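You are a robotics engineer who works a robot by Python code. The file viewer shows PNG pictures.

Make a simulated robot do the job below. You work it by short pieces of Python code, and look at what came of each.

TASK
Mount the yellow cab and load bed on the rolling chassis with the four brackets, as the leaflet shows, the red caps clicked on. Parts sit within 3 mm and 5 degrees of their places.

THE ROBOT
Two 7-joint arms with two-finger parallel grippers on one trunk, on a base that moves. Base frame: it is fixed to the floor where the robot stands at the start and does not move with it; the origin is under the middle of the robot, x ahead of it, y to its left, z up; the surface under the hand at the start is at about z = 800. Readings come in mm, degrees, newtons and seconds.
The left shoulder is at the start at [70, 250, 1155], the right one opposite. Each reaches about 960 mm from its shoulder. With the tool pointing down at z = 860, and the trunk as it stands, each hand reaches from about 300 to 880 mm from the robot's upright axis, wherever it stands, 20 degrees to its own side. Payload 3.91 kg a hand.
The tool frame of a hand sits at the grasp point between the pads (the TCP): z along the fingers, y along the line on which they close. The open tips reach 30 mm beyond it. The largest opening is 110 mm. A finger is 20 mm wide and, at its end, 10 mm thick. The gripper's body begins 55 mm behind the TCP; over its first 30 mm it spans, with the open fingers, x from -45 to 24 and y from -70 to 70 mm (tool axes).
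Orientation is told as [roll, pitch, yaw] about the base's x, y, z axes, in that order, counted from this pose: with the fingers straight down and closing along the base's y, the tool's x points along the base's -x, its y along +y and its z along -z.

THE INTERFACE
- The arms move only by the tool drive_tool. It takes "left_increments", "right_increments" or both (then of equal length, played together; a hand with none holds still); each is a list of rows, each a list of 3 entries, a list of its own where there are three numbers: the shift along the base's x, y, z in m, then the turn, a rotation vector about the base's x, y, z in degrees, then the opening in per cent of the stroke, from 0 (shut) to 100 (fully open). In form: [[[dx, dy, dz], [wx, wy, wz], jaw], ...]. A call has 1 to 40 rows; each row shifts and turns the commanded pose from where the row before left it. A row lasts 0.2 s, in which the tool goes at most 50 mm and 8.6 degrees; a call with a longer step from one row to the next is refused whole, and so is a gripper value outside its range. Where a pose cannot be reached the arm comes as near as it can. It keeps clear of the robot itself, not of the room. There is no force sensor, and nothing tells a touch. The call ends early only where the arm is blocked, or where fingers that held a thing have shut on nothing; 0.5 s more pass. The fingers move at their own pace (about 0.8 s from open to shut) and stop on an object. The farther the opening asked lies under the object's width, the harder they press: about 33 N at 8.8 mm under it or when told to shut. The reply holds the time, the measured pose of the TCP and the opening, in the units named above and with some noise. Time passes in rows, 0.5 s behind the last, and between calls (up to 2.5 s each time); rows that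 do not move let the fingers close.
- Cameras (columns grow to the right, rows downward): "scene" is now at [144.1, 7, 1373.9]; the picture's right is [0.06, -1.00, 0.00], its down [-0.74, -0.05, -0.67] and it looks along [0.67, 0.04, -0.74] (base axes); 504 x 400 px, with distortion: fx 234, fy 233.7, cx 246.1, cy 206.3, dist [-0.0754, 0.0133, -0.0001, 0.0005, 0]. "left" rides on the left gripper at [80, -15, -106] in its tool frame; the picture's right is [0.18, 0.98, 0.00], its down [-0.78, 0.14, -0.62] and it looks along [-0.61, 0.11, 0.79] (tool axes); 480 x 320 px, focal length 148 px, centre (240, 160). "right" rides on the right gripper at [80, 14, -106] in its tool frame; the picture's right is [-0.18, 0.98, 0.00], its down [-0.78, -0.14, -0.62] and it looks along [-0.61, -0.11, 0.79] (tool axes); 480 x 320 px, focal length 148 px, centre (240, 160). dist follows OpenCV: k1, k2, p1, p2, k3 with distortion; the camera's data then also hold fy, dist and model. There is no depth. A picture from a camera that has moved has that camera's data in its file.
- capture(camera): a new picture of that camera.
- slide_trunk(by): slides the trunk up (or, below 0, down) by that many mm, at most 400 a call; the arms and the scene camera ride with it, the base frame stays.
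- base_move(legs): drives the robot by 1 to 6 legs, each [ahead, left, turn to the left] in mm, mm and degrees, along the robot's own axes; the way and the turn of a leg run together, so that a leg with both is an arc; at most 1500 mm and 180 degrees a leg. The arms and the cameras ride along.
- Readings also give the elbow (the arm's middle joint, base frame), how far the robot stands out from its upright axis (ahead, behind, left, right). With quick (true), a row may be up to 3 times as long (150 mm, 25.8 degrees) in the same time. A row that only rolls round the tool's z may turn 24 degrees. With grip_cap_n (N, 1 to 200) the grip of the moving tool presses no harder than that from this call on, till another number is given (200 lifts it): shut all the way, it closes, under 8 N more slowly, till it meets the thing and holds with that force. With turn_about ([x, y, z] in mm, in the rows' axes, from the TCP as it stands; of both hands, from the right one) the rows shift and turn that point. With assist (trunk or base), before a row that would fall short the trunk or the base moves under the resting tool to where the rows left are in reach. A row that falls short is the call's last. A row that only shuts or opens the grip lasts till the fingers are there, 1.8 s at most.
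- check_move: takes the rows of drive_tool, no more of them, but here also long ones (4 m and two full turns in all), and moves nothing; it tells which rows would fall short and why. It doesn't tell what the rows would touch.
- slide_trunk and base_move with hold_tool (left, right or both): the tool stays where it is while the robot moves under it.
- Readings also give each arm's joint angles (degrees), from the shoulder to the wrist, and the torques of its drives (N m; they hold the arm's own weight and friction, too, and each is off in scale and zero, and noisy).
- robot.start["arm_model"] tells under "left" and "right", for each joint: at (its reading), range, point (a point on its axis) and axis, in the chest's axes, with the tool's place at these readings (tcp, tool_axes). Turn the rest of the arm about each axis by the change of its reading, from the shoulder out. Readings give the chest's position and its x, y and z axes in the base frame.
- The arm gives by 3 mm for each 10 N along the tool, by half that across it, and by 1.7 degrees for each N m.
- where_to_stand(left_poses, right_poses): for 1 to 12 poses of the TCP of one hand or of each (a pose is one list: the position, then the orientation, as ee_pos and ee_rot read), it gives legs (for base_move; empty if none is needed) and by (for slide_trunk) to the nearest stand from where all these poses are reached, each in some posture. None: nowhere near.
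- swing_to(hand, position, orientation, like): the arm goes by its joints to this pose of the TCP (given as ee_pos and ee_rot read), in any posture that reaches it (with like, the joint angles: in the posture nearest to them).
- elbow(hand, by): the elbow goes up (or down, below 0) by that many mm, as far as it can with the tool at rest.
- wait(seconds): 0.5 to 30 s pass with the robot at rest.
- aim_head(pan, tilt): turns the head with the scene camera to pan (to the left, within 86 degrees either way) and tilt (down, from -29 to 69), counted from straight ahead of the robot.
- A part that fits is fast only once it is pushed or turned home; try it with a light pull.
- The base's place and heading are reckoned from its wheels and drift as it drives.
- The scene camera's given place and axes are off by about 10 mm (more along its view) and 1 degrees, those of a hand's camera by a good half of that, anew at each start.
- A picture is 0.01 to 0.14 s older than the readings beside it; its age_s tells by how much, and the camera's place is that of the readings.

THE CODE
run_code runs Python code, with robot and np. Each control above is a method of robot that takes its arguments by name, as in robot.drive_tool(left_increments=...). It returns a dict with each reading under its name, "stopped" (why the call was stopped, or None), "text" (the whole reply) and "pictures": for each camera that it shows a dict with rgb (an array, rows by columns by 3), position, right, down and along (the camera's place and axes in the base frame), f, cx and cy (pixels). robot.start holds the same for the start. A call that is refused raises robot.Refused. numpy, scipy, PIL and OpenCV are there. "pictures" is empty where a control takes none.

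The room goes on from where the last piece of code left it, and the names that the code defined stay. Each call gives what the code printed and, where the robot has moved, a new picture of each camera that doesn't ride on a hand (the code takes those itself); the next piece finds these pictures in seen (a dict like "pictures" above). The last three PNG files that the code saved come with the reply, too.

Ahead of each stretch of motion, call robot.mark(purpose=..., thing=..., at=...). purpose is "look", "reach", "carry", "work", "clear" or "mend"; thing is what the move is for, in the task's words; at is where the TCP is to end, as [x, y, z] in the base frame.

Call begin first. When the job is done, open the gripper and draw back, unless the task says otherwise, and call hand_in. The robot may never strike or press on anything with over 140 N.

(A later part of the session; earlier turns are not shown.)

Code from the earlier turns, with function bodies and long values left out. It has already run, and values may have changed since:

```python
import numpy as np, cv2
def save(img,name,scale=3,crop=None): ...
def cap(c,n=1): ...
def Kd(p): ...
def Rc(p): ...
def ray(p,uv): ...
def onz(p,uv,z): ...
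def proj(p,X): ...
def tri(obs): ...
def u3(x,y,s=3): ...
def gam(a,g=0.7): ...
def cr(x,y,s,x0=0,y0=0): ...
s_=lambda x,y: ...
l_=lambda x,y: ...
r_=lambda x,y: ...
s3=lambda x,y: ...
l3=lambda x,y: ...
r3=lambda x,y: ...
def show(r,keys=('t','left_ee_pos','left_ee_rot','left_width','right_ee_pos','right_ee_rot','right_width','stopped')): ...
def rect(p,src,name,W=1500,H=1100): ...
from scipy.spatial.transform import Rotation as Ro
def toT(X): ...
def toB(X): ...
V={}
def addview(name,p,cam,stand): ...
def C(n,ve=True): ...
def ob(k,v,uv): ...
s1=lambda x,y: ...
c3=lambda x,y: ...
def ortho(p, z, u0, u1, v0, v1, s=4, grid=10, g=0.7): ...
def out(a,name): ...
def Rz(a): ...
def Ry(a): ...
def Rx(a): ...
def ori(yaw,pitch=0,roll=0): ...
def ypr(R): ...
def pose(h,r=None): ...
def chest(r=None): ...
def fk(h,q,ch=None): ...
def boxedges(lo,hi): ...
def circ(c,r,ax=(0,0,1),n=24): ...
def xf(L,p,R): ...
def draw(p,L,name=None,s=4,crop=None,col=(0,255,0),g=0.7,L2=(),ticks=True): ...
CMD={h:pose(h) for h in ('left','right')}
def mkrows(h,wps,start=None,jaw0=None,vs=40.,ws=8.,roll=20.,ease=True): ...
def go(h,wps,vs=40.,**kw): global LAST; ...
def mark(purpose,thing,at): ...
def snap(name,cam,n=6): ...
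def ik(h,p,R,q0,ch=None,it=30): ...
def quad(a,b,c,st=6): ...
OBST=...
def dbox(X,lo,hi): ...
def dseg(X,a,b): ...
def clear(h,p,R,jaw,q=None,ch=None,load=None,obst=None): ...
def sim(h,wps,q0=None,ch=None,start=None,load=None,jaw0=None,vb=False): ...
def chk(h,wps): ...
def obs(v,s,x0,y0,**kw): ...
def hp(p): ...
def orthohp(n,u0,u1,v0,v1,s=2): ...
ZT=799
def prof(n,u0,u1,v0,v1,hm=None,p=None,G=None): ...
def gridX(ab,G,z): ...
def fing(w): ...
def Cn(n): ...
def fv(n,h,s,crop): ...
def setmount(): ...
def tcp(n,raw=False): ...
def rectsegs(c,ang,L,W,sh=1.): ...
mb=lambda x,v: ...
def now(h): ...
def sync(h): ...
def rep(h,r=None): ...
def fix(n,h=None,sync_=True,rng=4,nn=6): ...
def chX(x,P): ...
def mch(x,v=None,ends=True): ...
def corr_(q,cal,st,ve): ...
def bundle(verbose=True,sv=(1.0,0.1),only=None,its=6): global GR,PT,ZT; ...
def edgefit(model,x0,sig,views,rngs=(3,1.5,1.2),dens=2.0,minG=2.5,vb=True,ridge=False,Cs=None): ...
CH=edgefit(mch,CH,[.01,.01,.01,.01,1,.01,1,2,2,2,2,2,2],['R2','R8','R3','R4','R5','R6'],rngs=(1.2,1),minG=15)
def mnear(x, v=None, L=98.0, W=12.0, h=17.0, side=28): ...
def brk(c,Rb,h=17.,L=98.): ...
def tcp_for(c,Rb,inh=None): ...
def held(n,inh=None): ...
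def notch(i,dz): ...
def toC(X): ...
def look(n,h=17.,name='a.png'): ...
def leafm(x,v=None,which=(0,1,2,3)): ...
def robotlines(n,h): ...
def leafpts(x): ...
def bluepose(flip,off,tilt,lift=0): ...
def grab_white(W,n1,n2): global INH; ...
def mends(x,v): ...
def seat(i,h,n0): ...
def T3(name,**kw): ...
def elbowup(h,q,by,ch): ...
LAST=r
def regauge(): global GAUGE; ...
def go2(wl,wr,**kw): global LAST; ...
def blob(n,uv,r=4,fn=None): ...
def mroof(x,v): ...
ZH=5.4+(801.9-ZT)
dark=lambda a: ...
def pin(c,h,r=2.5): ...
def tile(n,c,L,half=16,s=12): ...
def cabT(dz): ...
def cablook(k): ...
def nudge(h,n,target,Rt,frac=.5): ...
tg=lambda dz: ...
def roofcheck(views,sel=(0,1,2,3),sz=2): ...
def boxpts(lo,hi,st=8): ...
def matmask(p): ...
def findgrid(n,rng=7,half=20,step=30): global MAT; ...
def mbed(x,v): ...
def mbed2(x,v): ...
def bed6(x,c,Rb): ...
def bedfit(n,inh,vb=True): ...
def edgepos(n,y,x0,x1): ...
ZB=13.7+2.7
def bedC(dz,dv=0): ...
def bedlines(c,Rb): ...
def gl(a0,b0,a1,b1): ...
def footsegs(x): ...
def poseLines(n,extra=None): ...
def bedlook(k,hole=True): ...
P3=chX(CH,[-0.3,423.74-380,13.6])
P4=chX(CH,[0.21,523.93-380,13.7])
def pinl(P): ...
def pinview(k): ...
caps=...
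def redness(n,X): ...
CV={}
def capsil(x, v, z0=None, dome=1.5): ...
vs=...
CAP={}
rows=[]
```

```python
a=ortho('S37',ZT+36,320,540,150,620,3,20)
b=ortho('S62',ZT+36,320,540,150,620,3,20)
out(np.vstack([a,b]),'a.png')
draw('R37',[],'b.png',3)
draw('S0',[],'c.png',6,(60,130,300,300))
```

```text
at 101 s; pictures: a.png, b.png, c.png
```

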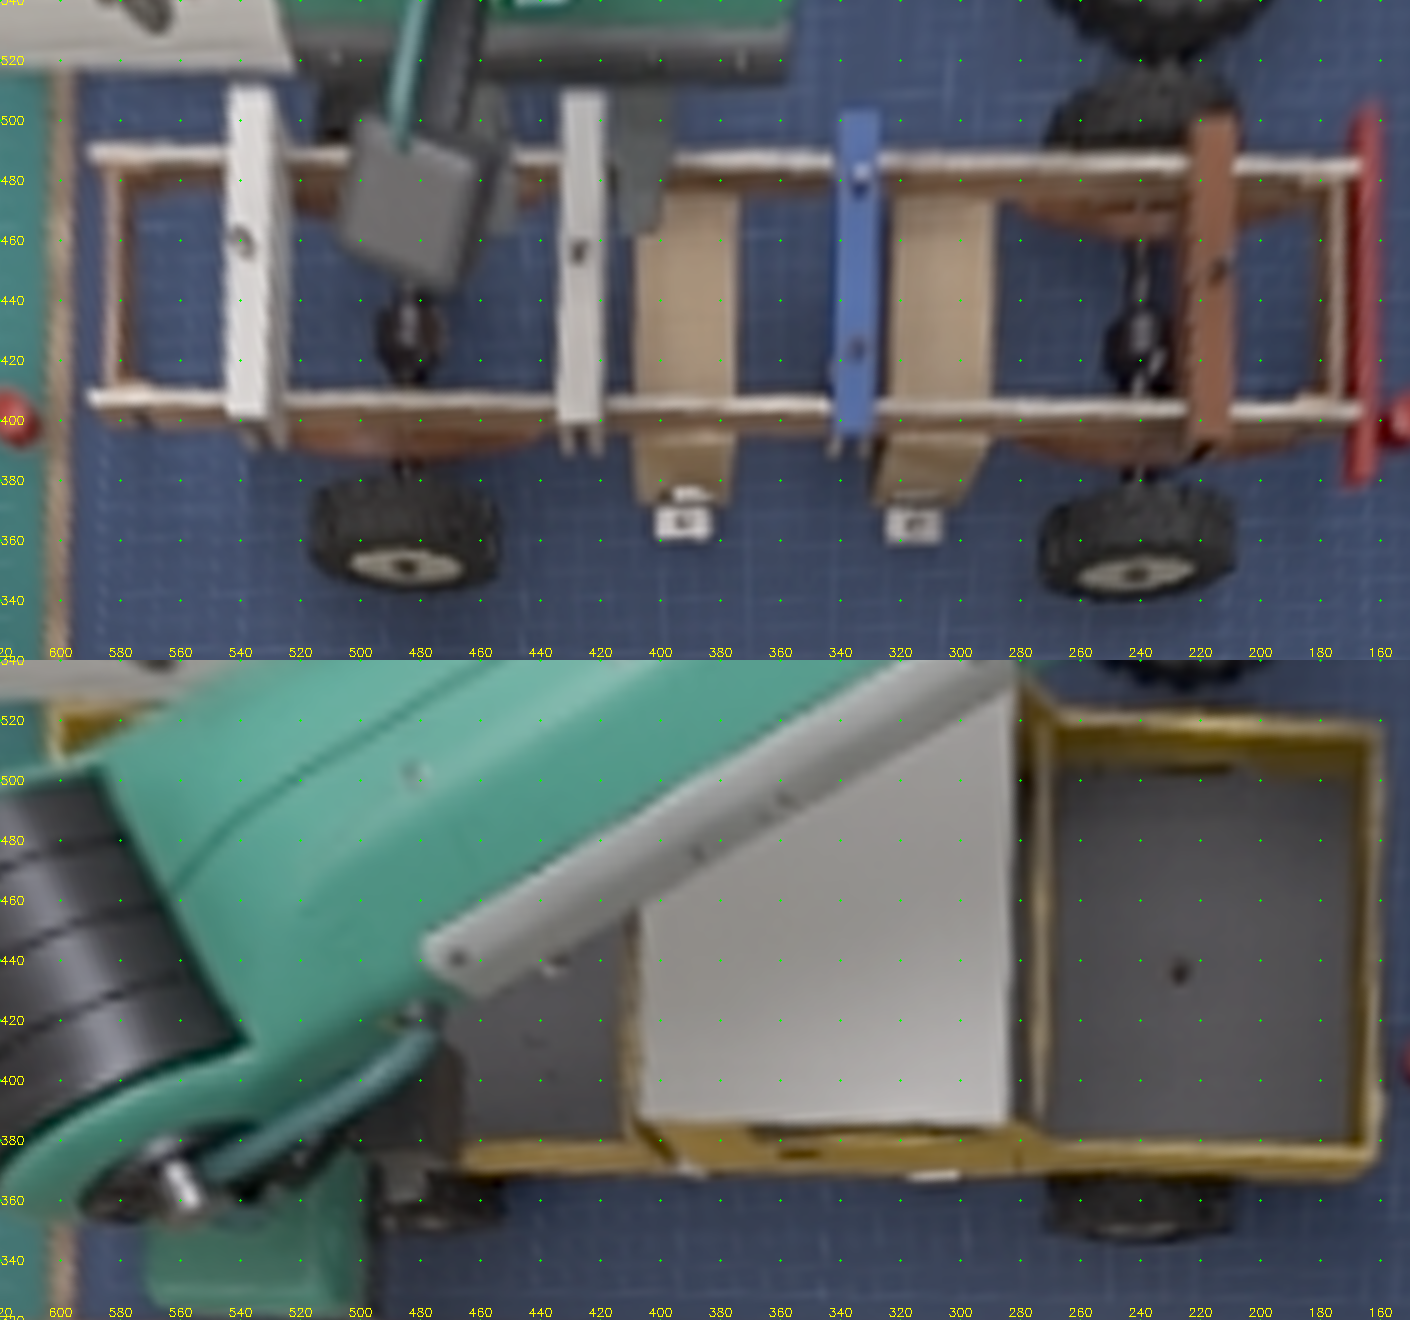

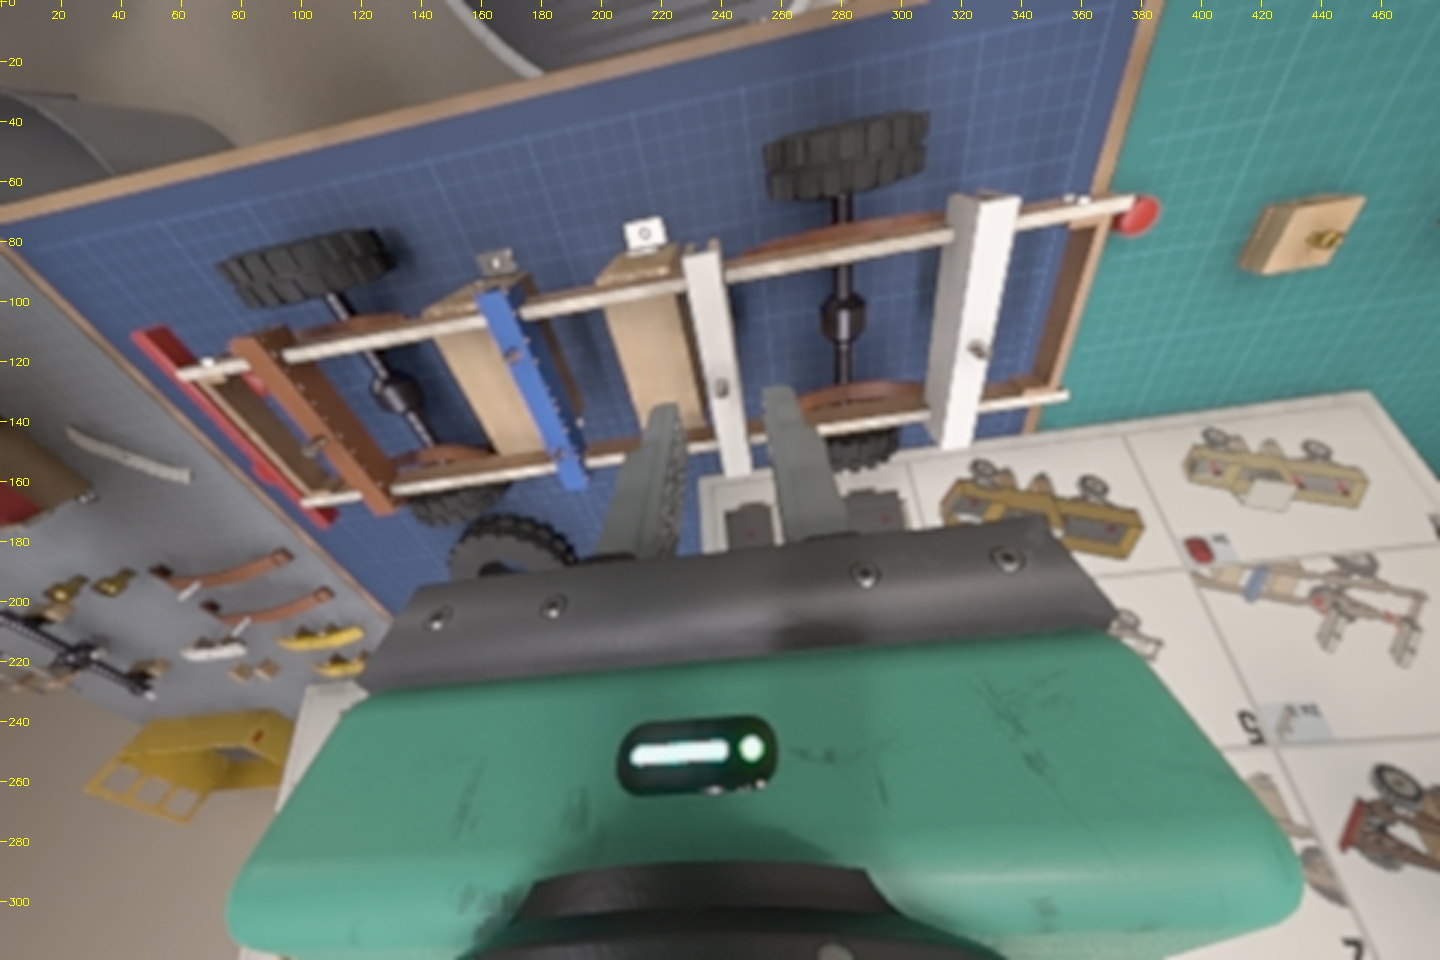

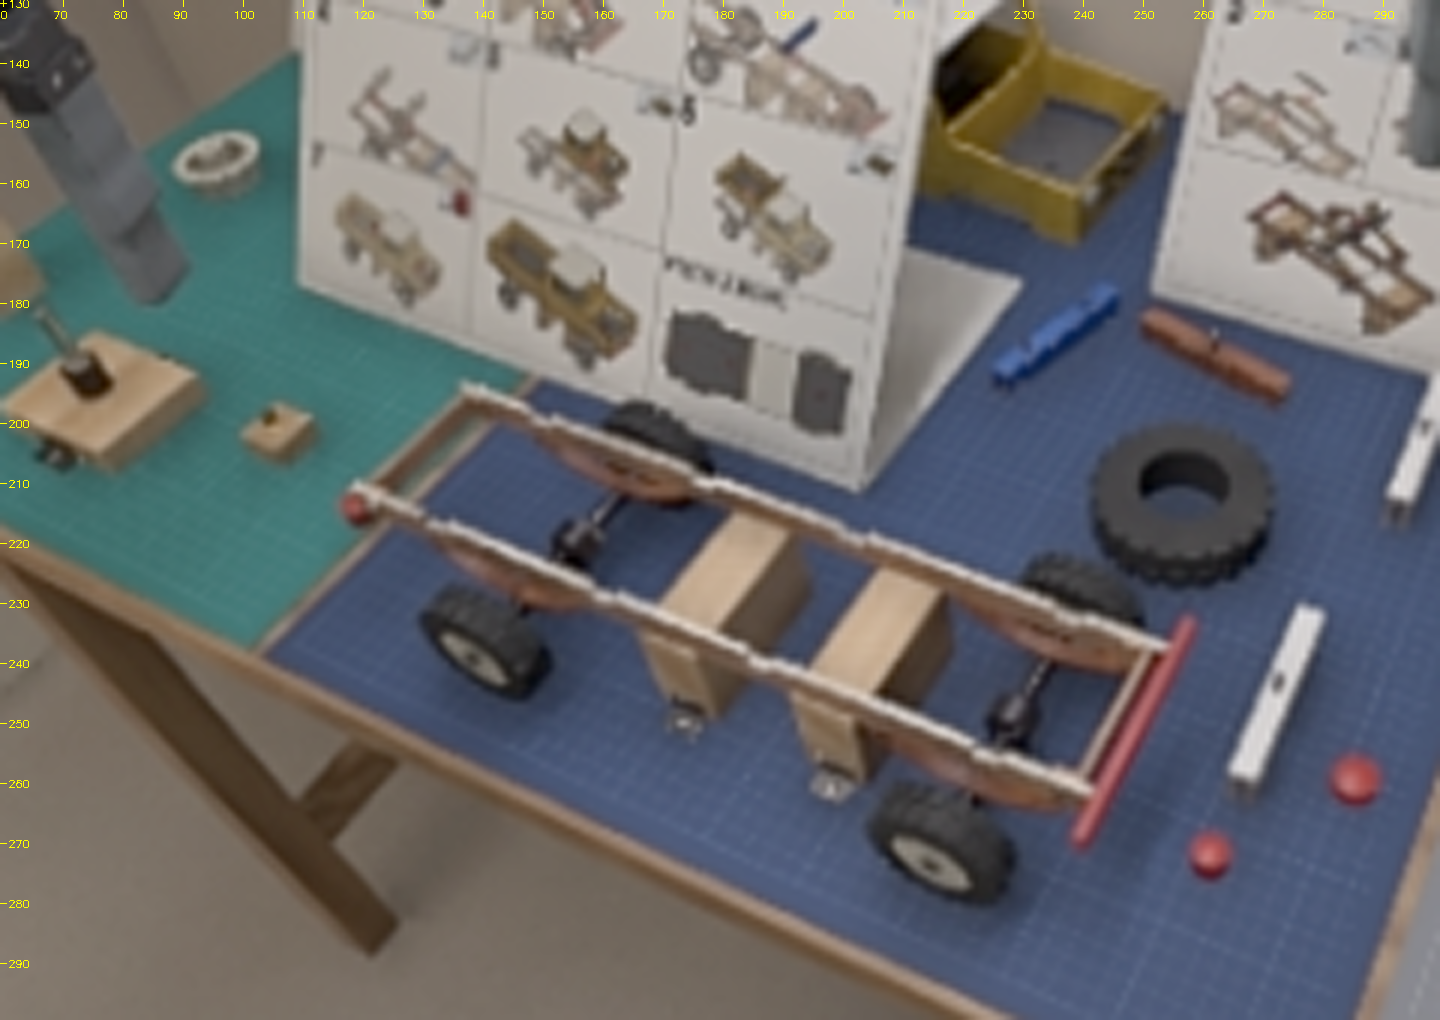

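```python
for k,X in OBST.items(): print(k,X.shape,X.min(0),X.max(0))
print([ (j['range']) for j in robot.start['arm_model']['right']['joints']] if 'joints' in robot.start['arm_model']['right'] else robot.start['arm_model']['right'].keys())
for p in (8,-8): print(p, ori(-90,p)[:,2], ori(-90,p)[:,0])
print(LAST['left_joint angles'],LAST['right_joint angles'])
draw('L53',[],'a.png',3)
```

```text
leaf1 (10664, 3) [534.08 383.94 802.74] [ 694.37  808.22 1065.49]
leaf2 (10664, 3) [ 746.66 -112.58  801.18] [ 898.76  308.16 1065.55]
leaf3 (10664, 3) [749.85 614.49 802.25] [ 906.36 1038.14 1066.17]
wall (7620, 3) [ 940. -600.  800.] [ 952.  900. 1500.]
cab (2468, 3) [361. 176. 878.] [492. 381. 981.]
green (1310, 3) [400. 815. 800.] [ 660. 1010.  935.]
dict_keys(['at', 'range', 'point', 'axis', 'slides', 'tcp', 'tool_axes'])
8 [-0.    0.14 -0.99] [-0.    0.99  0.14]
-8 [ 0.   -0.14 -0.99] [-0.    0.99 -0.14]
[62.3, 91.0, -88.3, 96.0, 87.3, -64.0, 25.1] [62.7, -15.2, -108.1, 97.0, -118.0, 84.1, 29.4]
at 101 s; pictures: a.png
```

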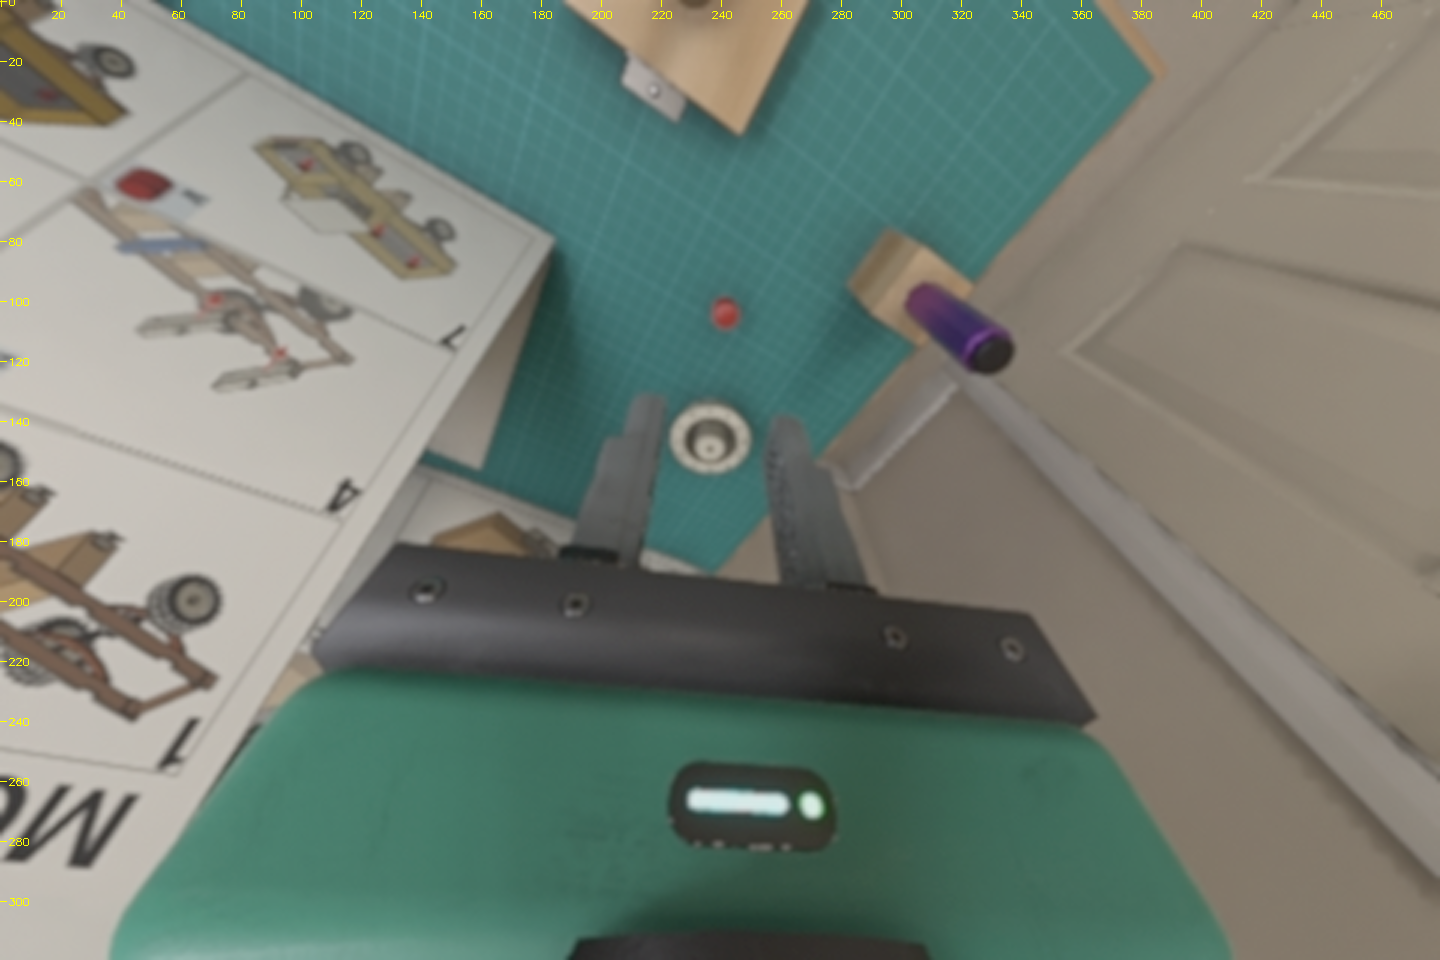

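```python
bc=bedC(0); Rb0=Rz(CH[1])
Bp=np.vstack([boxpts([-64,-89.5,0],[-61,90,39],5),boxpts([61,-89.5,0],[64,90,39],5),boxpts([-64,87,0],[64,90,39],5),boxpts([-64,-89.5,0],[64,-86.5,73],5)])
OBST['bed']=Bp@Rb0.T+bc
OBST['chas']=np.vstack([boxpts([390,174,840],[466,580,872],6),boxpts([345,208,800],[510,275,865]),boxpts([345,452,800],[510,518,865]),boxpts([370,172,850],[485,182,875],5)])
print(robot.start['arm_model']['right']['range'])
FY={'right':0.8,'left':0.4}
def captcp(h,base,R,lift=4.5):
    # finger tip centre `lift` above the cap's underside, on its axis
    return np.array(base,float)+[0,0,lift]-R@[0,FY[h],30]
PB=chX(CH,[-0.27,229.97-380,ZH]); P3f=chX(CH,[-0.3,423.74-380,ZB]); P4f=chX(CH,[0.21,523.93-380,ZB])
cb={k:np.array([CAP[k][0],CAP[k][1],ZT]) for k in CAP}
def test(h,base,R,jaw,q0=None):
    p=captcp(h,base,R); q,e=ik(h,p,R,np.array(LAST[h+'_joint angles'] if q0 is None else q0),None)
    c=clear(h,p,R,jaw,q); print(ypr(R).round(),p.round(),'e',round(e),q.round(),{k:v for k,v in c.items() if v[0]<60}); return q
print('capC'); 
for y,pt in [(-90,0),(-90,-8),(-90,-12)]: test('right',cb['C'],ori(y,pt),34); test('right',P3f,ori(y,pt),30)
print('capA')
for y,pt in [(-90,0),(-90,8),(-90,12),(-90,16),(-80,12),(-70,12),(90,0),(90,-8)]: test('right',cb['A'],ori(y,pt),34); test('right',PB,ori(y,pt),30)
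print('capD')
for y in (20,0,-20,-30,-45,60,90): test('left',cb['D'],ori(y,0),34)
for y in (20,0,-20,-45,-70,-90): test('left',P4f,ori(y,0),30)
```

```text
[[-66.0, 170.0], [-23.0, 147.0], [-147.0, 147.0], [2.0, 144.0], [-164.0, 164.0], [-115.0, 115.0], [-172.0, 172.0]]
capC
[-90.   0.   0.] [413. 629. 834.] e 146 [  33.  -23.  -85.   54. -147.   93.    2.] {'cab': (42, 'up'), 'bed': (19, 'body'), 'chas': (17, 'body')}
[-90.   0.   0.] [427. 424. 923.] e 0 [  66.   -6. -107.   99. -116.   81.   21.] {'cab': (-2, 'body'), 'bed': (16, 'body'), 'chas': (21, 'fing')}
[-90.  -8.   0.] [413. 633. 834.] e 183 [  34.  -23.  -86.   52. -144.  101.    5.] {'cab': (45, 'up'), 'bed': (31, 'body'), 'chas': (27, 'body')}
[-90.  -8.   0.] [427. 428. 923.] e 0 [  66.  -11. -108.   94. -112.   87.   20.] {'cab': (10, 'body'), 'bed': (22, 'body'), 'chas': (20, 'fing')}
[-90. -12.   0.] [413. 635. 833.] e 198 [  34.  -23.  -87.   51. -143.  105.    7.] {'cab': (43, 'up'), 'green': (57, 'cam'), 'bed': (38, 'body'), 'chas': (33, 'body')}
[-90. -12.   0.] [427. 430. 923.] e 0 [  67.  -13. -108.   91. -109.   90.   20.] {'cab': (17, 'body'), 'bed': (26, 'body'), 'chas': (19, 'fing')}
capA
[-90.   0.   0.] [411. 139. 834.] e 0 [  67.   31. -127.  121. -137.   64.   19.] {'cab': (-2, 'cam'), 'chas': (16, 'body')}
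[-90.   0.   0.] [424. 230. 915.] e 0 [  70.   21. -115.  123. -124.   75.   21.] {'cab': (-5, 'fing'), 'chas': (13, 'fing')}
[-90.   8.   0.] [411. 135. 834.] e 0 [  66.   36. -127.  122. -141.   55.   17.] {'cab': (9, 'cam'), 'chas': (25, 'body')}
[-90.   8.   0.] [424. 226. 915.] e 0 [  69.   26. -115.  125. -129.   67.   20.] {'cab': (-5, 'fing'), 'chas': (12, 'fing')}
[-90.  12.   0.] [411. 133. 833.] e 0 [  66.   39. -127.  122. -143.   50.   16.] {'cab': (12, 'cam'), 'chas': (31, 'body')}
[-90.  12.   0.] [424. 224. 914.] e 0 [  69.   28. -116.  126. -132.   63.   19.] {'cab': (-5, 'fing'), 'chas': (11, 'fing')}
[-90.  16.   0.] [411. 131. 833.] e 0 [  66.   41. -128.  122. -145.   45.   15.] {'cab': (16, 'cam'), 'chas': (33, 'fing')}
[-90.  16.   0.] [424. 222. 914.] e 0 [  68.   31. -116.  127. -134.   59.   18.] {'cab': (-5, 'fing'), 'chas': (10, 'fing')}
[-80.  12.   0.] [412. 133. 833.] e 0 [  68.   37. -129.  121. -139.   48.    5.] {'cab': (12, 'cam'), 'chas': (22, 'body')}
[-80.  12.   0.] [426. 224. 914.] e 0 [  70.   28. -117.  125. -128.   61.    8.] {'cab': (-6, 'fing'), 'chas': (11, 'fing')}
[-70.  12.   0.] [413. 133. 833.] e 0 [  70.   36. -131.  121. -135.   47.   -6.] {'cab': (7, 'body'), 'chas': (18, 'body')}
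[-70.  12.   0.] [427. 224. 914.] e 0 [  72.   27. -118.  124. -124.   59.   -3.] {'cab': (-7, 'fing'), 'chas': (11, 'fing')}
[90.  0.  0.] [413. 139. 834.] e 0 [  27.   39.  -81.  121. -147.   86.  169.] {'cab': (-8, 'body'), 'chas': (14, 'body')}
[90.  0.  0.] [426. 230. 915.] e 0 [  28.   23.  -73.  123. -145.  106.  172.] {'cab': (-5, 'fing'), 'chas': (13, 'fing')}
[90. -8.  0.] [413. 135. 834.] e 0 [  25.   44.  -79.  122. -145.   76.  166.] {'cab': (5, 'body'), 'chas': (19, 'body')}
[90. -8.  0.] [426. 226. 915.] e 0 [  29.   29.  -73.  125. -142.   95.  172.] {'cab': (-5, 'fing'), 'chas': (12, 'fing')}
capD
[20.  0.  0.] [528. 914. 834.] e 0 [ 53.  77. -97.  79.  90. -46.  22.] {'leaf1': (51, 'body'), 'green': (0, 'body')}
[0. 0. 0.] [528. 914. 834.] e 0 [ 53.  77. -97.  79.  90. -46.   2.] {'leaf1': (40, 'body'), 'green': (2, 'body')}
[-20.   0.   0.] [528. 914. 834.] e 0 [ 53.  77. -97.  79.  90. -46. -18.] {'leaf1': (45, 'body'), 'green': (22, 'body')}
[-30.   0.   0.] [528. 914. 834.] e 0 [ 52.  77. -97.  79.  90. -46. -28.] {'leaf1': (54, 'body'), 'green': (14, 'cam')}
[-45.   0.   0.] [528. 914. 834.] e 0 [ 52.  77. -96.  79.  90. -46. -43.] {'green': (-3, 'cam')}
[60.  0.  0.] [529. 914. 834.] e 0 [ 52.  77. -96.  79.  90. -46.  62.] {'leaf1': (51, 'body'), 'green': (-6, 'body')}
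[90.  0.  0.] [529. 914. 834.] e 0 [ 52.  77. -96.  79.  90. -46.  92.] {'leaf1': (52, 'cam'), 'green': (16, 'body')}
[20.  0.  0.] [429. 524. 923.] e 0 [ 53.  63. -97. 133.  49. -74.  97.] {'bed': (5, 'fing'), 'chas': (21, 'fing')}
[0. 0. 0.] [429. 524. 923.] e 0 [ 53.  63. -97. 133.  49. -74.  77.] {'bed': (7, 'fing'), 'chas': (21, 'fing')}
[-20.   0.   0.] [429. 524. 923.] e 0 [ 53.  63. -98. 134.  49. -74.  57.] {'bed': (5, 'fing'), 'chas': (21, 'fing')}
[-45.   0.   0.] [429. 524. 923.] e 0 [ 54.  63. -98. 134.  49. -74.  32.] {'bed': (8, 'fing'), 'chas': (21, 'fing')}
[-70.   0.   0.] [429. 524. 923.] e 0 [ 54.  63. -98. 134.  49. -74.   7.] {'bed': (16, 'fing'), 'chas': (21, 'fing')}
[-90.   0.   0.] [429. 524. 923.] e 0 [ 54.  63. -98. 134.  49. -74. -13.] {'bed': (26, 'fing'), 'chas': (21, 'fing')}
at 101 s; pictures: none, as the robot has not moved
```

```python
Xc=OBST['cab']; m=(Xc[:,1]>181)&(Xc[:,1]<274)&(Xc[:,0]>366)&(Xc[:,0]<487); OBST['cab']=Xc[~m]
for y,pt in [(-90,-8),(-90,-10),(-80,-10)]: test('left',cb['C'],ori(y,pt),34); test('left',P3f,ori(y,pt),30)
test('right',PB,ori(-90,12),30)
RA=ori(-90,12); pA=captcp('right',cb['A'],RA); p,R=CMD['right']
wr=[(p+[0,0,50],None,34,25),([378,432,1035],ori(-90,2),34),([402,270,1038],ori(-90,8),34,45),([409,160,1010],RA,34),(pA+[0,-3,135],RA,34,30),(pA+[0,0,45],RA,34,25)]
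sim('right',wr); chk('right',wr)
RD=ori(-24); pD=captcp('left',cb['D'],RD,3.5)
wl=[(pD+[0,0,110],RD,34),(pD+[0,0,40],RD,34,20)]
sim('left',wl); chk('left',wl)
```

```text
[-90.  -8.   0.] [413. 633. 834.] e 0 [  48.   75. -104.  119.   52.  -45.  -33.] {'bed': (31, 'body'), 'chas': (27, 'body')}
[-90.  -8.   0.] [427. 428. 923.] e 0 [  55.   51. -100.  133.   48.  -72.   -3.] {'cab': (10, 'body'), 'bed': (22, 'body'), 'chas': (20, 'fing')}
[-90. -10.   0.] [413. 634. 833.] e 0 [  48.   76. -104.  118.   54.  -42.  -35.] {'bed': (35, 'body'), 'chas': (30, 'body')}
[-90. -10.   0.] [427. 429. 923.] e 0 [  55.   52. -100.  133.   48.  -69.   -4.] {'cab': (14, 'body'), 'bed': (24, 'body'), 'chas': (20, 'fing')}
[-80. -10.   0.] [412. 634. 833.] e 0 [  47.   76. -104.  119.   51.  -41.  -23.] {'bed': (25, 'body'), 'chas': (27, 'body')}
[-80. -10.   0.] [426. 429. 923.] e 0 [  54.   52. -100.  133.   46.  -69.    7.] {'cab': (4, 'body'), 'bed': (22, 'body'), 'chas': (20, 'fing')}
[-90.  12.   0.] [424. 224. 914.] e 0 [  69.   28. -116.  126. -132.   63.   19.] {'cab': (32, 'body'), 'chas': (11, 'fing')}
q [  58.   45. -112.  128. -139.   61.    6.] elbow [ 431. -255. 1189.] 22 {'leaf1': (184, 'fing', 0), 'leaf2': (294, 'body', 21), 'leaf3': (396, 'body', 0), 'wall': (314, 'up', 7), 'cab': (24, 'fing', 6), 'green': (294, 'cam', 0), 'bed': (14, 'fing', 0), 'chas': (23, 'fing', 21)}
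17 every row is in reach
q [ 55.  81. -95.  84.  89. -50. -21.] elbow [ 243.  908. 1299.] 13 {'leaf1': (66, 'body', 12), 'leaf2': (578, 'body', 12), 'leaf3': (197, 'body', 12), 'wall': (360, 'body', 8), 'cab': (360, 'up', 0), 'green': (25, 'body', 12), 'bed': (274, 'body', 12), 'chas': (270, 'body', 12)}
10 every row is in reach
at 101 s; pictures: scene
```

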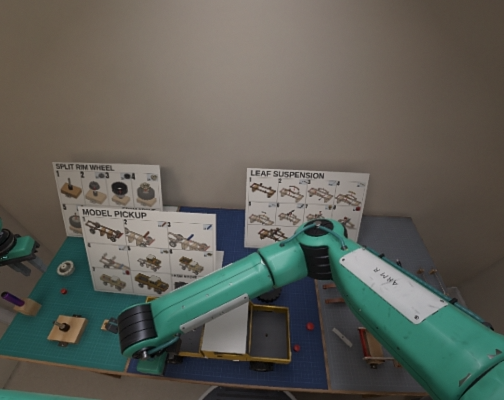

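```python
p,R=CMD['right']
mark('clear','load bed',[374,445,1030])
go('right',[(None,None,34),(p+[0,0,50],None,34,25),([374,445,1030],ori(-90,2),34)])
fix('R63',nn=10); fix('S63',nn=10); roofcheck(['S63'])
draw('R63',bedlines(bedC(0),Rz(CH[1])),'a.png',3)
draw('S63',bedlines(bedC(0),Rz(CH[1])),'b.png',6,(110,280,320,390))
```

```text
right t 102.5 pos [ 373.54  449.9  1027.46] ypr [-89.81   1.78   0.03] w 33.9 | cmd-meas [ 0.46 -4.9   2.54] [ 0.22  0.03 -0.19] | stopped None
   q [70.2, -11.3, -98.7, 108.4, -111.1, 90.3, 31.0] tau [17.16, -6.7, 10.11, 3.68, -0.09, -0.05, -0.18] elbow [ 548.  114. 1216.] chest [ 116.  267. 1348.]
R63 grid 17 ver [ 0.14 -1.34  0.05 -0.04 -0.   -0.1 ] tcp [ 375.65  445.81 1027.6 ] [-89.88   1.78   0.05] cmd-tcp [-1.65 -0.81  2.4 ]
S63 grid 27 ver [-0.25 -0.09  0.32 -0.01  0.   -0.02]
roof [ -0.49 230.34   0.68] -0.05570628419731871
at 103 s; pictures: scene, a.png, b.png
```

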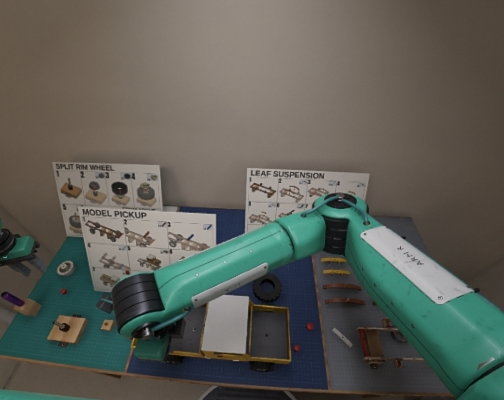

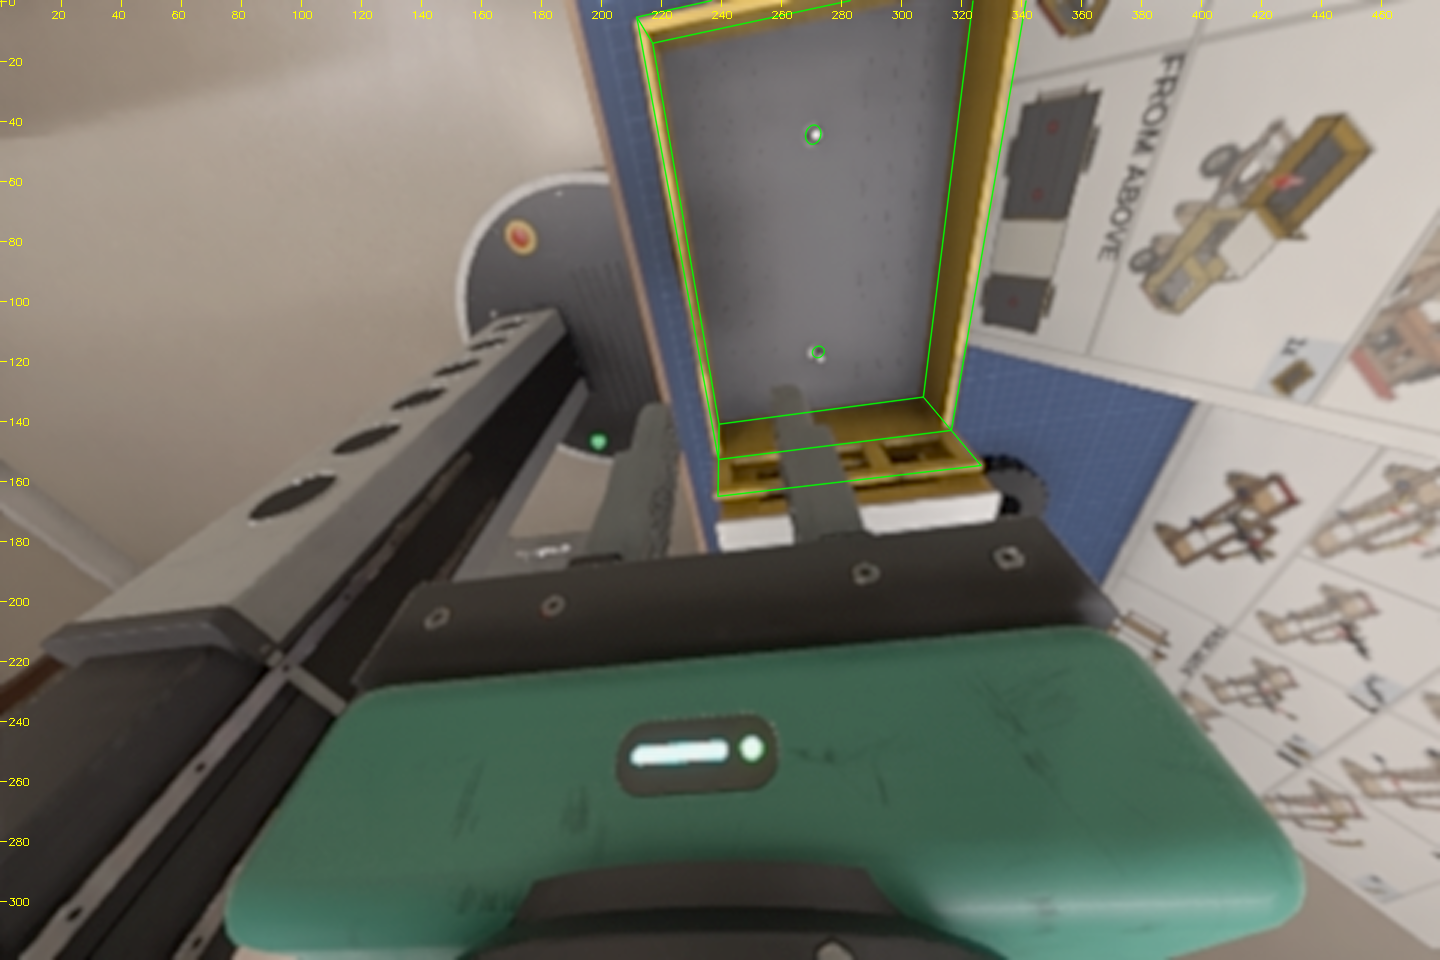

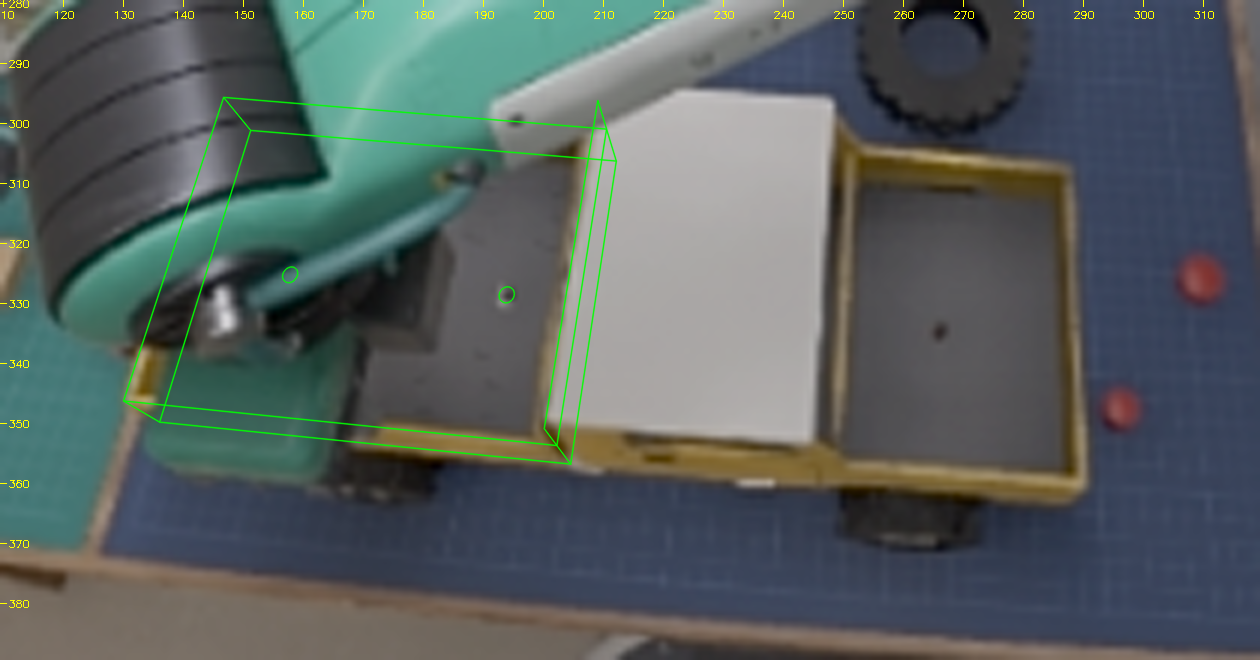

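```python
def bedpose(x): return bedC(0)+Rz(CH[1])@x[:3], Rz(CH[1])@Ro.from_euler('xyz',x[3:],degrees=True).as_matrix()
def bedm(x,v):
    c,Rb=bedpose(x); S=[[[-64,-85,38.9],[-64,88,38.9]],[[-60,90,38.9],[60,90,38.9]],[[64,-85,38.9],[64,88,38.9]]]
    if v[0]=='S': S=[[[-64,-85,-2.7],[-64,0,-2.7]]] if v=='S63' else S[1:]+[[[-64,-85,-2.7],[-64,85,-2.7]]]
    return [[c+Rb@np.array(a) for a in s] for s in S]
x=edgefit(bedm,np.zeros(6),[3,3,.5,.3,.3,2],['R63'])
c,Rb=bedpose(x); print(toC(c+Rb@[0,-50,0]),toC(c+Rb@[0,50,0]))
out(np.hstack([tile('R63',P4f,pinl(P4)[:1],10,20),tile('R63',P3f,pinl(P3)[:1],10,20),tile('S63',P3f,pinl(P3)[:1],10,20)]),'a.png')
```

```text
fit [-2.52 -0.52 -3.35  0.02  0.89 -0.41] +- [0.14 0.15 0.23 0.13 0.27 0.05] n 150 med px 0.08
[ -2.88 423.33  13.04] [ -2.17 523.33  13.07]
at 103 s; pictures: a.png
```

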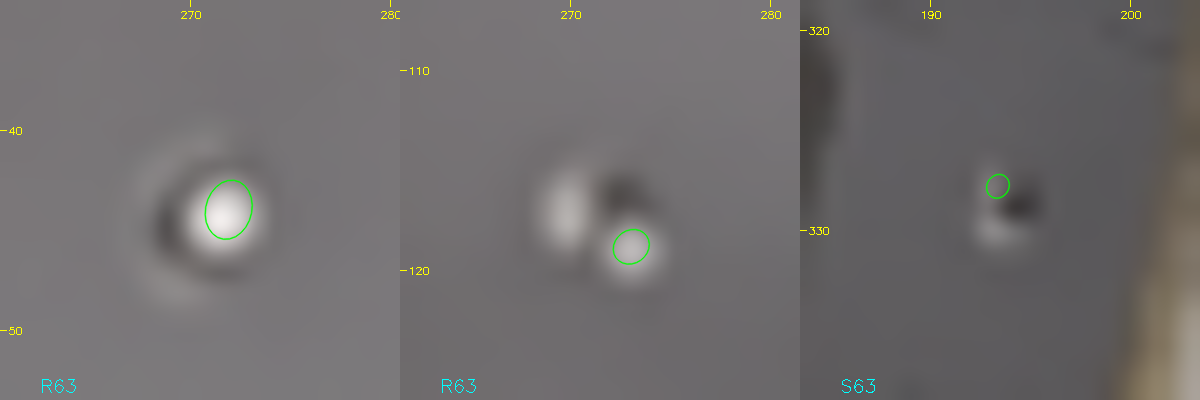

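```python
wr=[([402,270,1038],ori(-90,8),34,45),([409,160,1010],RA,34),(pA+[0,-3,135],RA,34,30),(pA+[0,0,40],RA,34,25)]
mark('reach','red caps',pA)
go2(wl,wr)
fix('R64',nn=10); fix('L64',nn=10); fix('S64',nn=10)
draw('R64',capsil(CAP['A'],'R64'),'a.png',3); draw('L64',capsil(CAP['D'],'L64'),'b.png',3)
```

```text
left t 105.6 pos [525.12 917.04 871.69] ypr [-23.68  -0.01  -0.47] w 33.0 | cmd-meas [ 3.06 -3.49  1.11] [ 0.43 -0.18 -0.32] | stopped None
   q [57.4, 81.6, -97.9, 83.4, 90.0, -49.7, -21.9] tau [9.33, 11.61, 7.06, -0.95, 0.07, -0.05, -0.01] elbow [ 240.  905. 1305.] chest [ 115.  264. 1350.]
right t 105.6 pos [409.83 133.62 874.85] ypr [-89.84  11.92  -0.34] w 33.9 | cmd-meas [ 1.08 -0.96 -1.69] [ 0.08 -0.33 -0.23] | stopped None
   q [58.4, 44.9, -113.0, 128.0, -139.3, 60.5, 6.5] tau [13.58, 2.32, 6.54, 7.13, -0.27, -0.46, -0.1] elbow [ 431. -258. 1187.] chest [ 115.  264. 1350.]
R64 grid 23 ver [-0.51 -0.08 -0.32 -0.03 -0.09 -0.04] tcp [411.78 130.9  874.38] [-89.84  11.93  -0.22] cmd-tcp [-0.87  1.77 -1.23]
L64 grid 51 ver [-0.76 -0.44  0.07 -0.07 -0.01  0.09] tcp [526.35 914.05 872.22] [-23.56  -0.05  -0.48] cmd-tcp [ 1.83 -0.51  0.59]
S64 grid 27 ver [-0.34  0.02 -0.05 -0.   -0.   -0.07]
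at 106 s; pictures: scene, a.png, b.png
```

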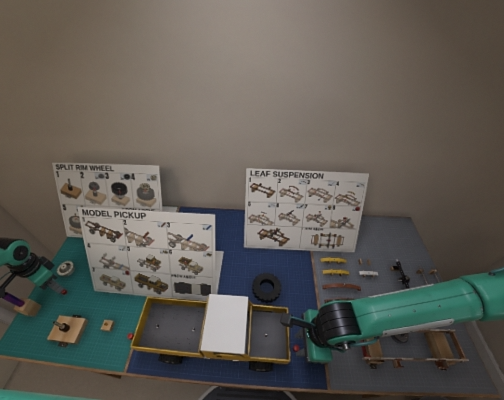

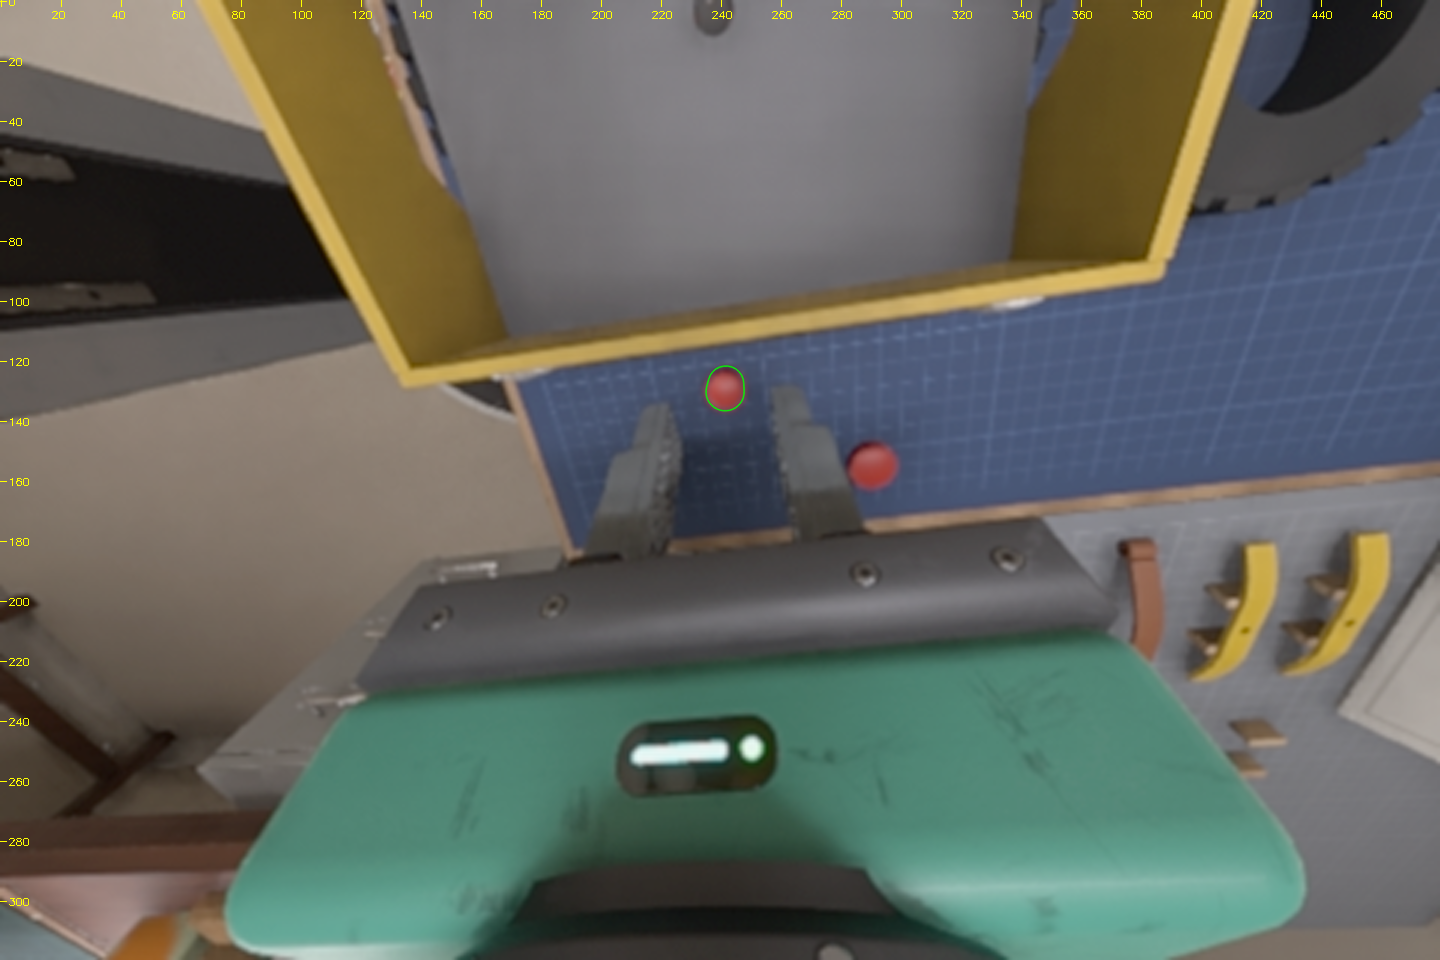

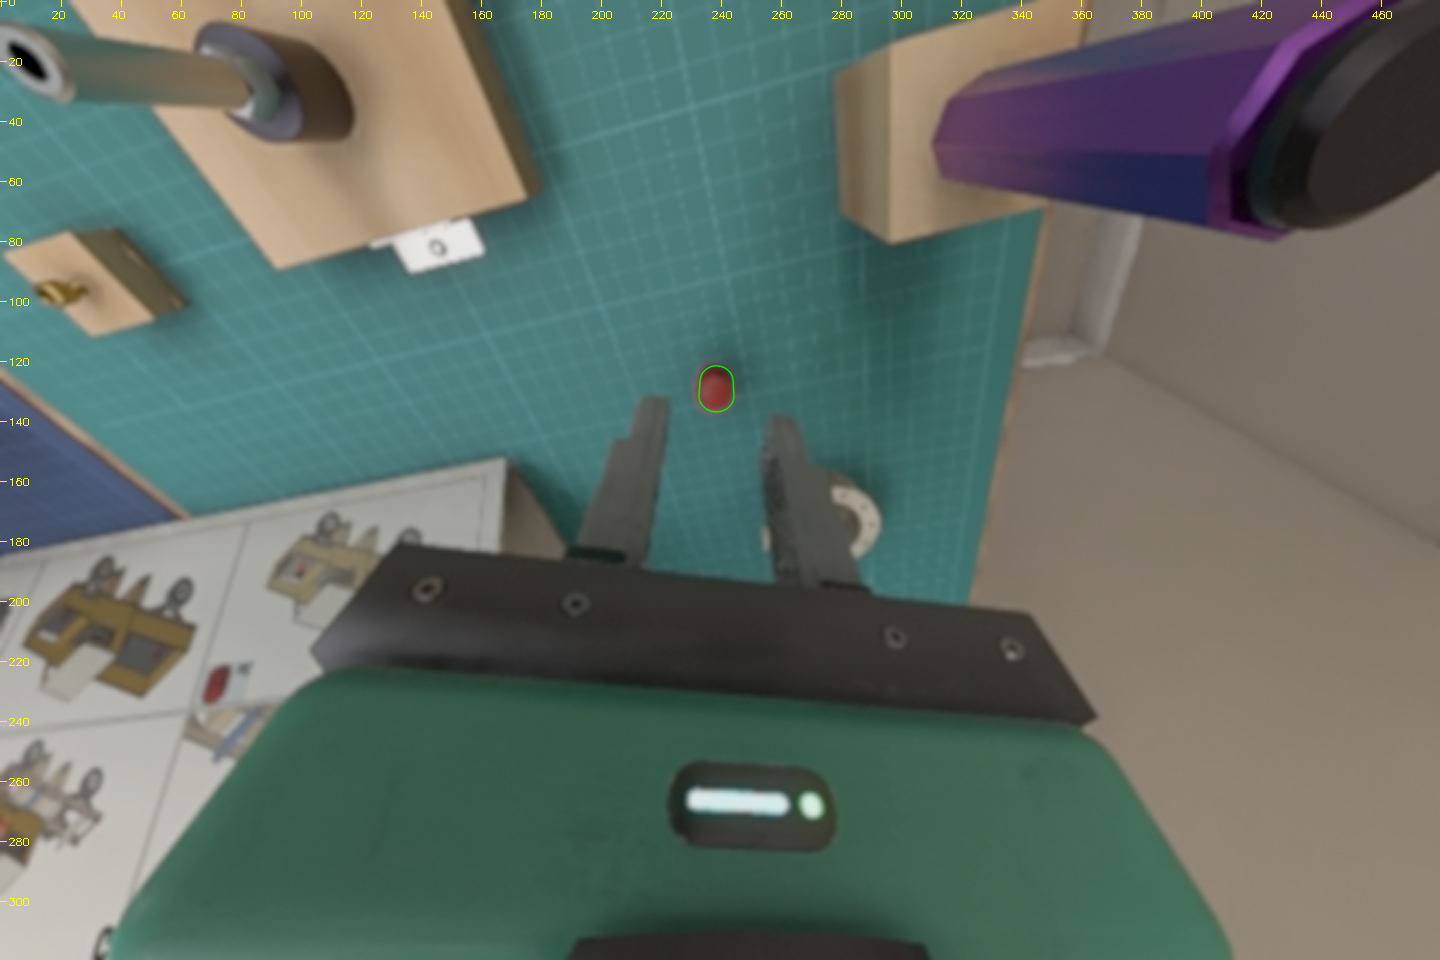

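```python
xa=edgefit(capsil,[*CAP['A'][:2],8,12.5],[3,3,.5,2],['R64'],dens=1.); xd=edgefit(capsil,[*CAP['D'][:2],8,12.5],[3,3,.5,2],['L64'],dens=1.)
out(np.hstack([tile('R64',caps['A'],capsil(xa,'R64'),14,16),tile('L64',caps['D'],capsil(xd,'L64'),14,16)]),'c.png')
cb['A'][:2]=(xa[:2]+CAP['A'][:2])/2; cb['D'][:2]=xd[:2]
RA2=CMD['right'][1]; RD2=ori(-23.6,0,-0.15)
pA=captcp('right',cb['A'],RA2,4.5); pD=captcp('left',cb['D'],RD2,3.5)
print(pA,pD)
go2([(pD+[0,0,10],RD2,30,15),(pD+[0,0,.5],RD2,30,6)],[(pA+[0,0,10],RA2,30,15),(pA+[0,0,.5],RA2,30,6)])
fix('R65',nn=10); fix('L65',nn=10)
for h,n,k in (('right','R65','A'),('left','L65','D')):
    p,R=tcp(n); print(h,'tip-cap',p+R@[0,FY[h],30]-cb[k])
draw('R65',capsil(xa,'R65'),'a.png',3); draw('L65',capsil(xd,'L65'),'b.png',8,(180,90,300,190))
```

```text
fit [410.74 136.43   7.71   7.91] +- [0.16 0.28 0.2  1.54] n 33 med px 0.22
fit [528.38 913.01   7.58  11.46] +- [0.25 0.11 0.13 0.75] n 40 med px 0.14
[410.56 131.46 833.16] [528.25 912.72 832.81]
left t 107.1 pos [529.37 913.71 831.05] ypr [-24.15   0.25  -0.02] w 30.1 | cmd-meas [-1.11 -0.99  2.26] [-0.22 -0.18  0.55] | stopped None
   q [53.9, 77.2, -98.6, 78.5, 90.5, -45.7, -22.6] tau [11.0, 13.68, 7.19, -1.28, -0.05, -0.09, 0.05] elbow [ 260.  897. 1284.] chest [ 115.  264. 1350.]
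right t 107.1 pos [407.79 134.36 833.92] ypr [-89.91  11.85  -0.36] w 29.8 | cmd-meas [ 2.78 -2.9  -0.26] [ 0.07 -0.14  0.04] | stopped None
   q [54.4, 43.3, -113.5, 122.6, -142.4, 57.4, 5.8] tau [13.54, 2.58, 6.63, 7.47, -0.16, -0.27, -0.1] elbow [ 425. -249. 1166.] chest [ 115.  264. 1350.]
R65 grid 13 ver [-0.87 -0.02  0.11 -0.06 -0.06  0.07] tcp [409.44 131.62 833.93] [-89.79  11.83  -0.28] cmd-tcp [ 1.12 -0.16 -0.26]
L65 grid 39 ver [-1.85  1.04  0.4  -0.1   0.06  0.08] tcp [529.37 912.18 831.81] [-24.04   0.26  -0.09] cmd-tcp [-1.12  0.54  1.5 ]
right tip-cap [-1.15  0.11  5.25]
left tip-cap [ 1.01 -0.46  2.5 ]
at 107 s; pictures: scene, c.png, a.png, b.png
```

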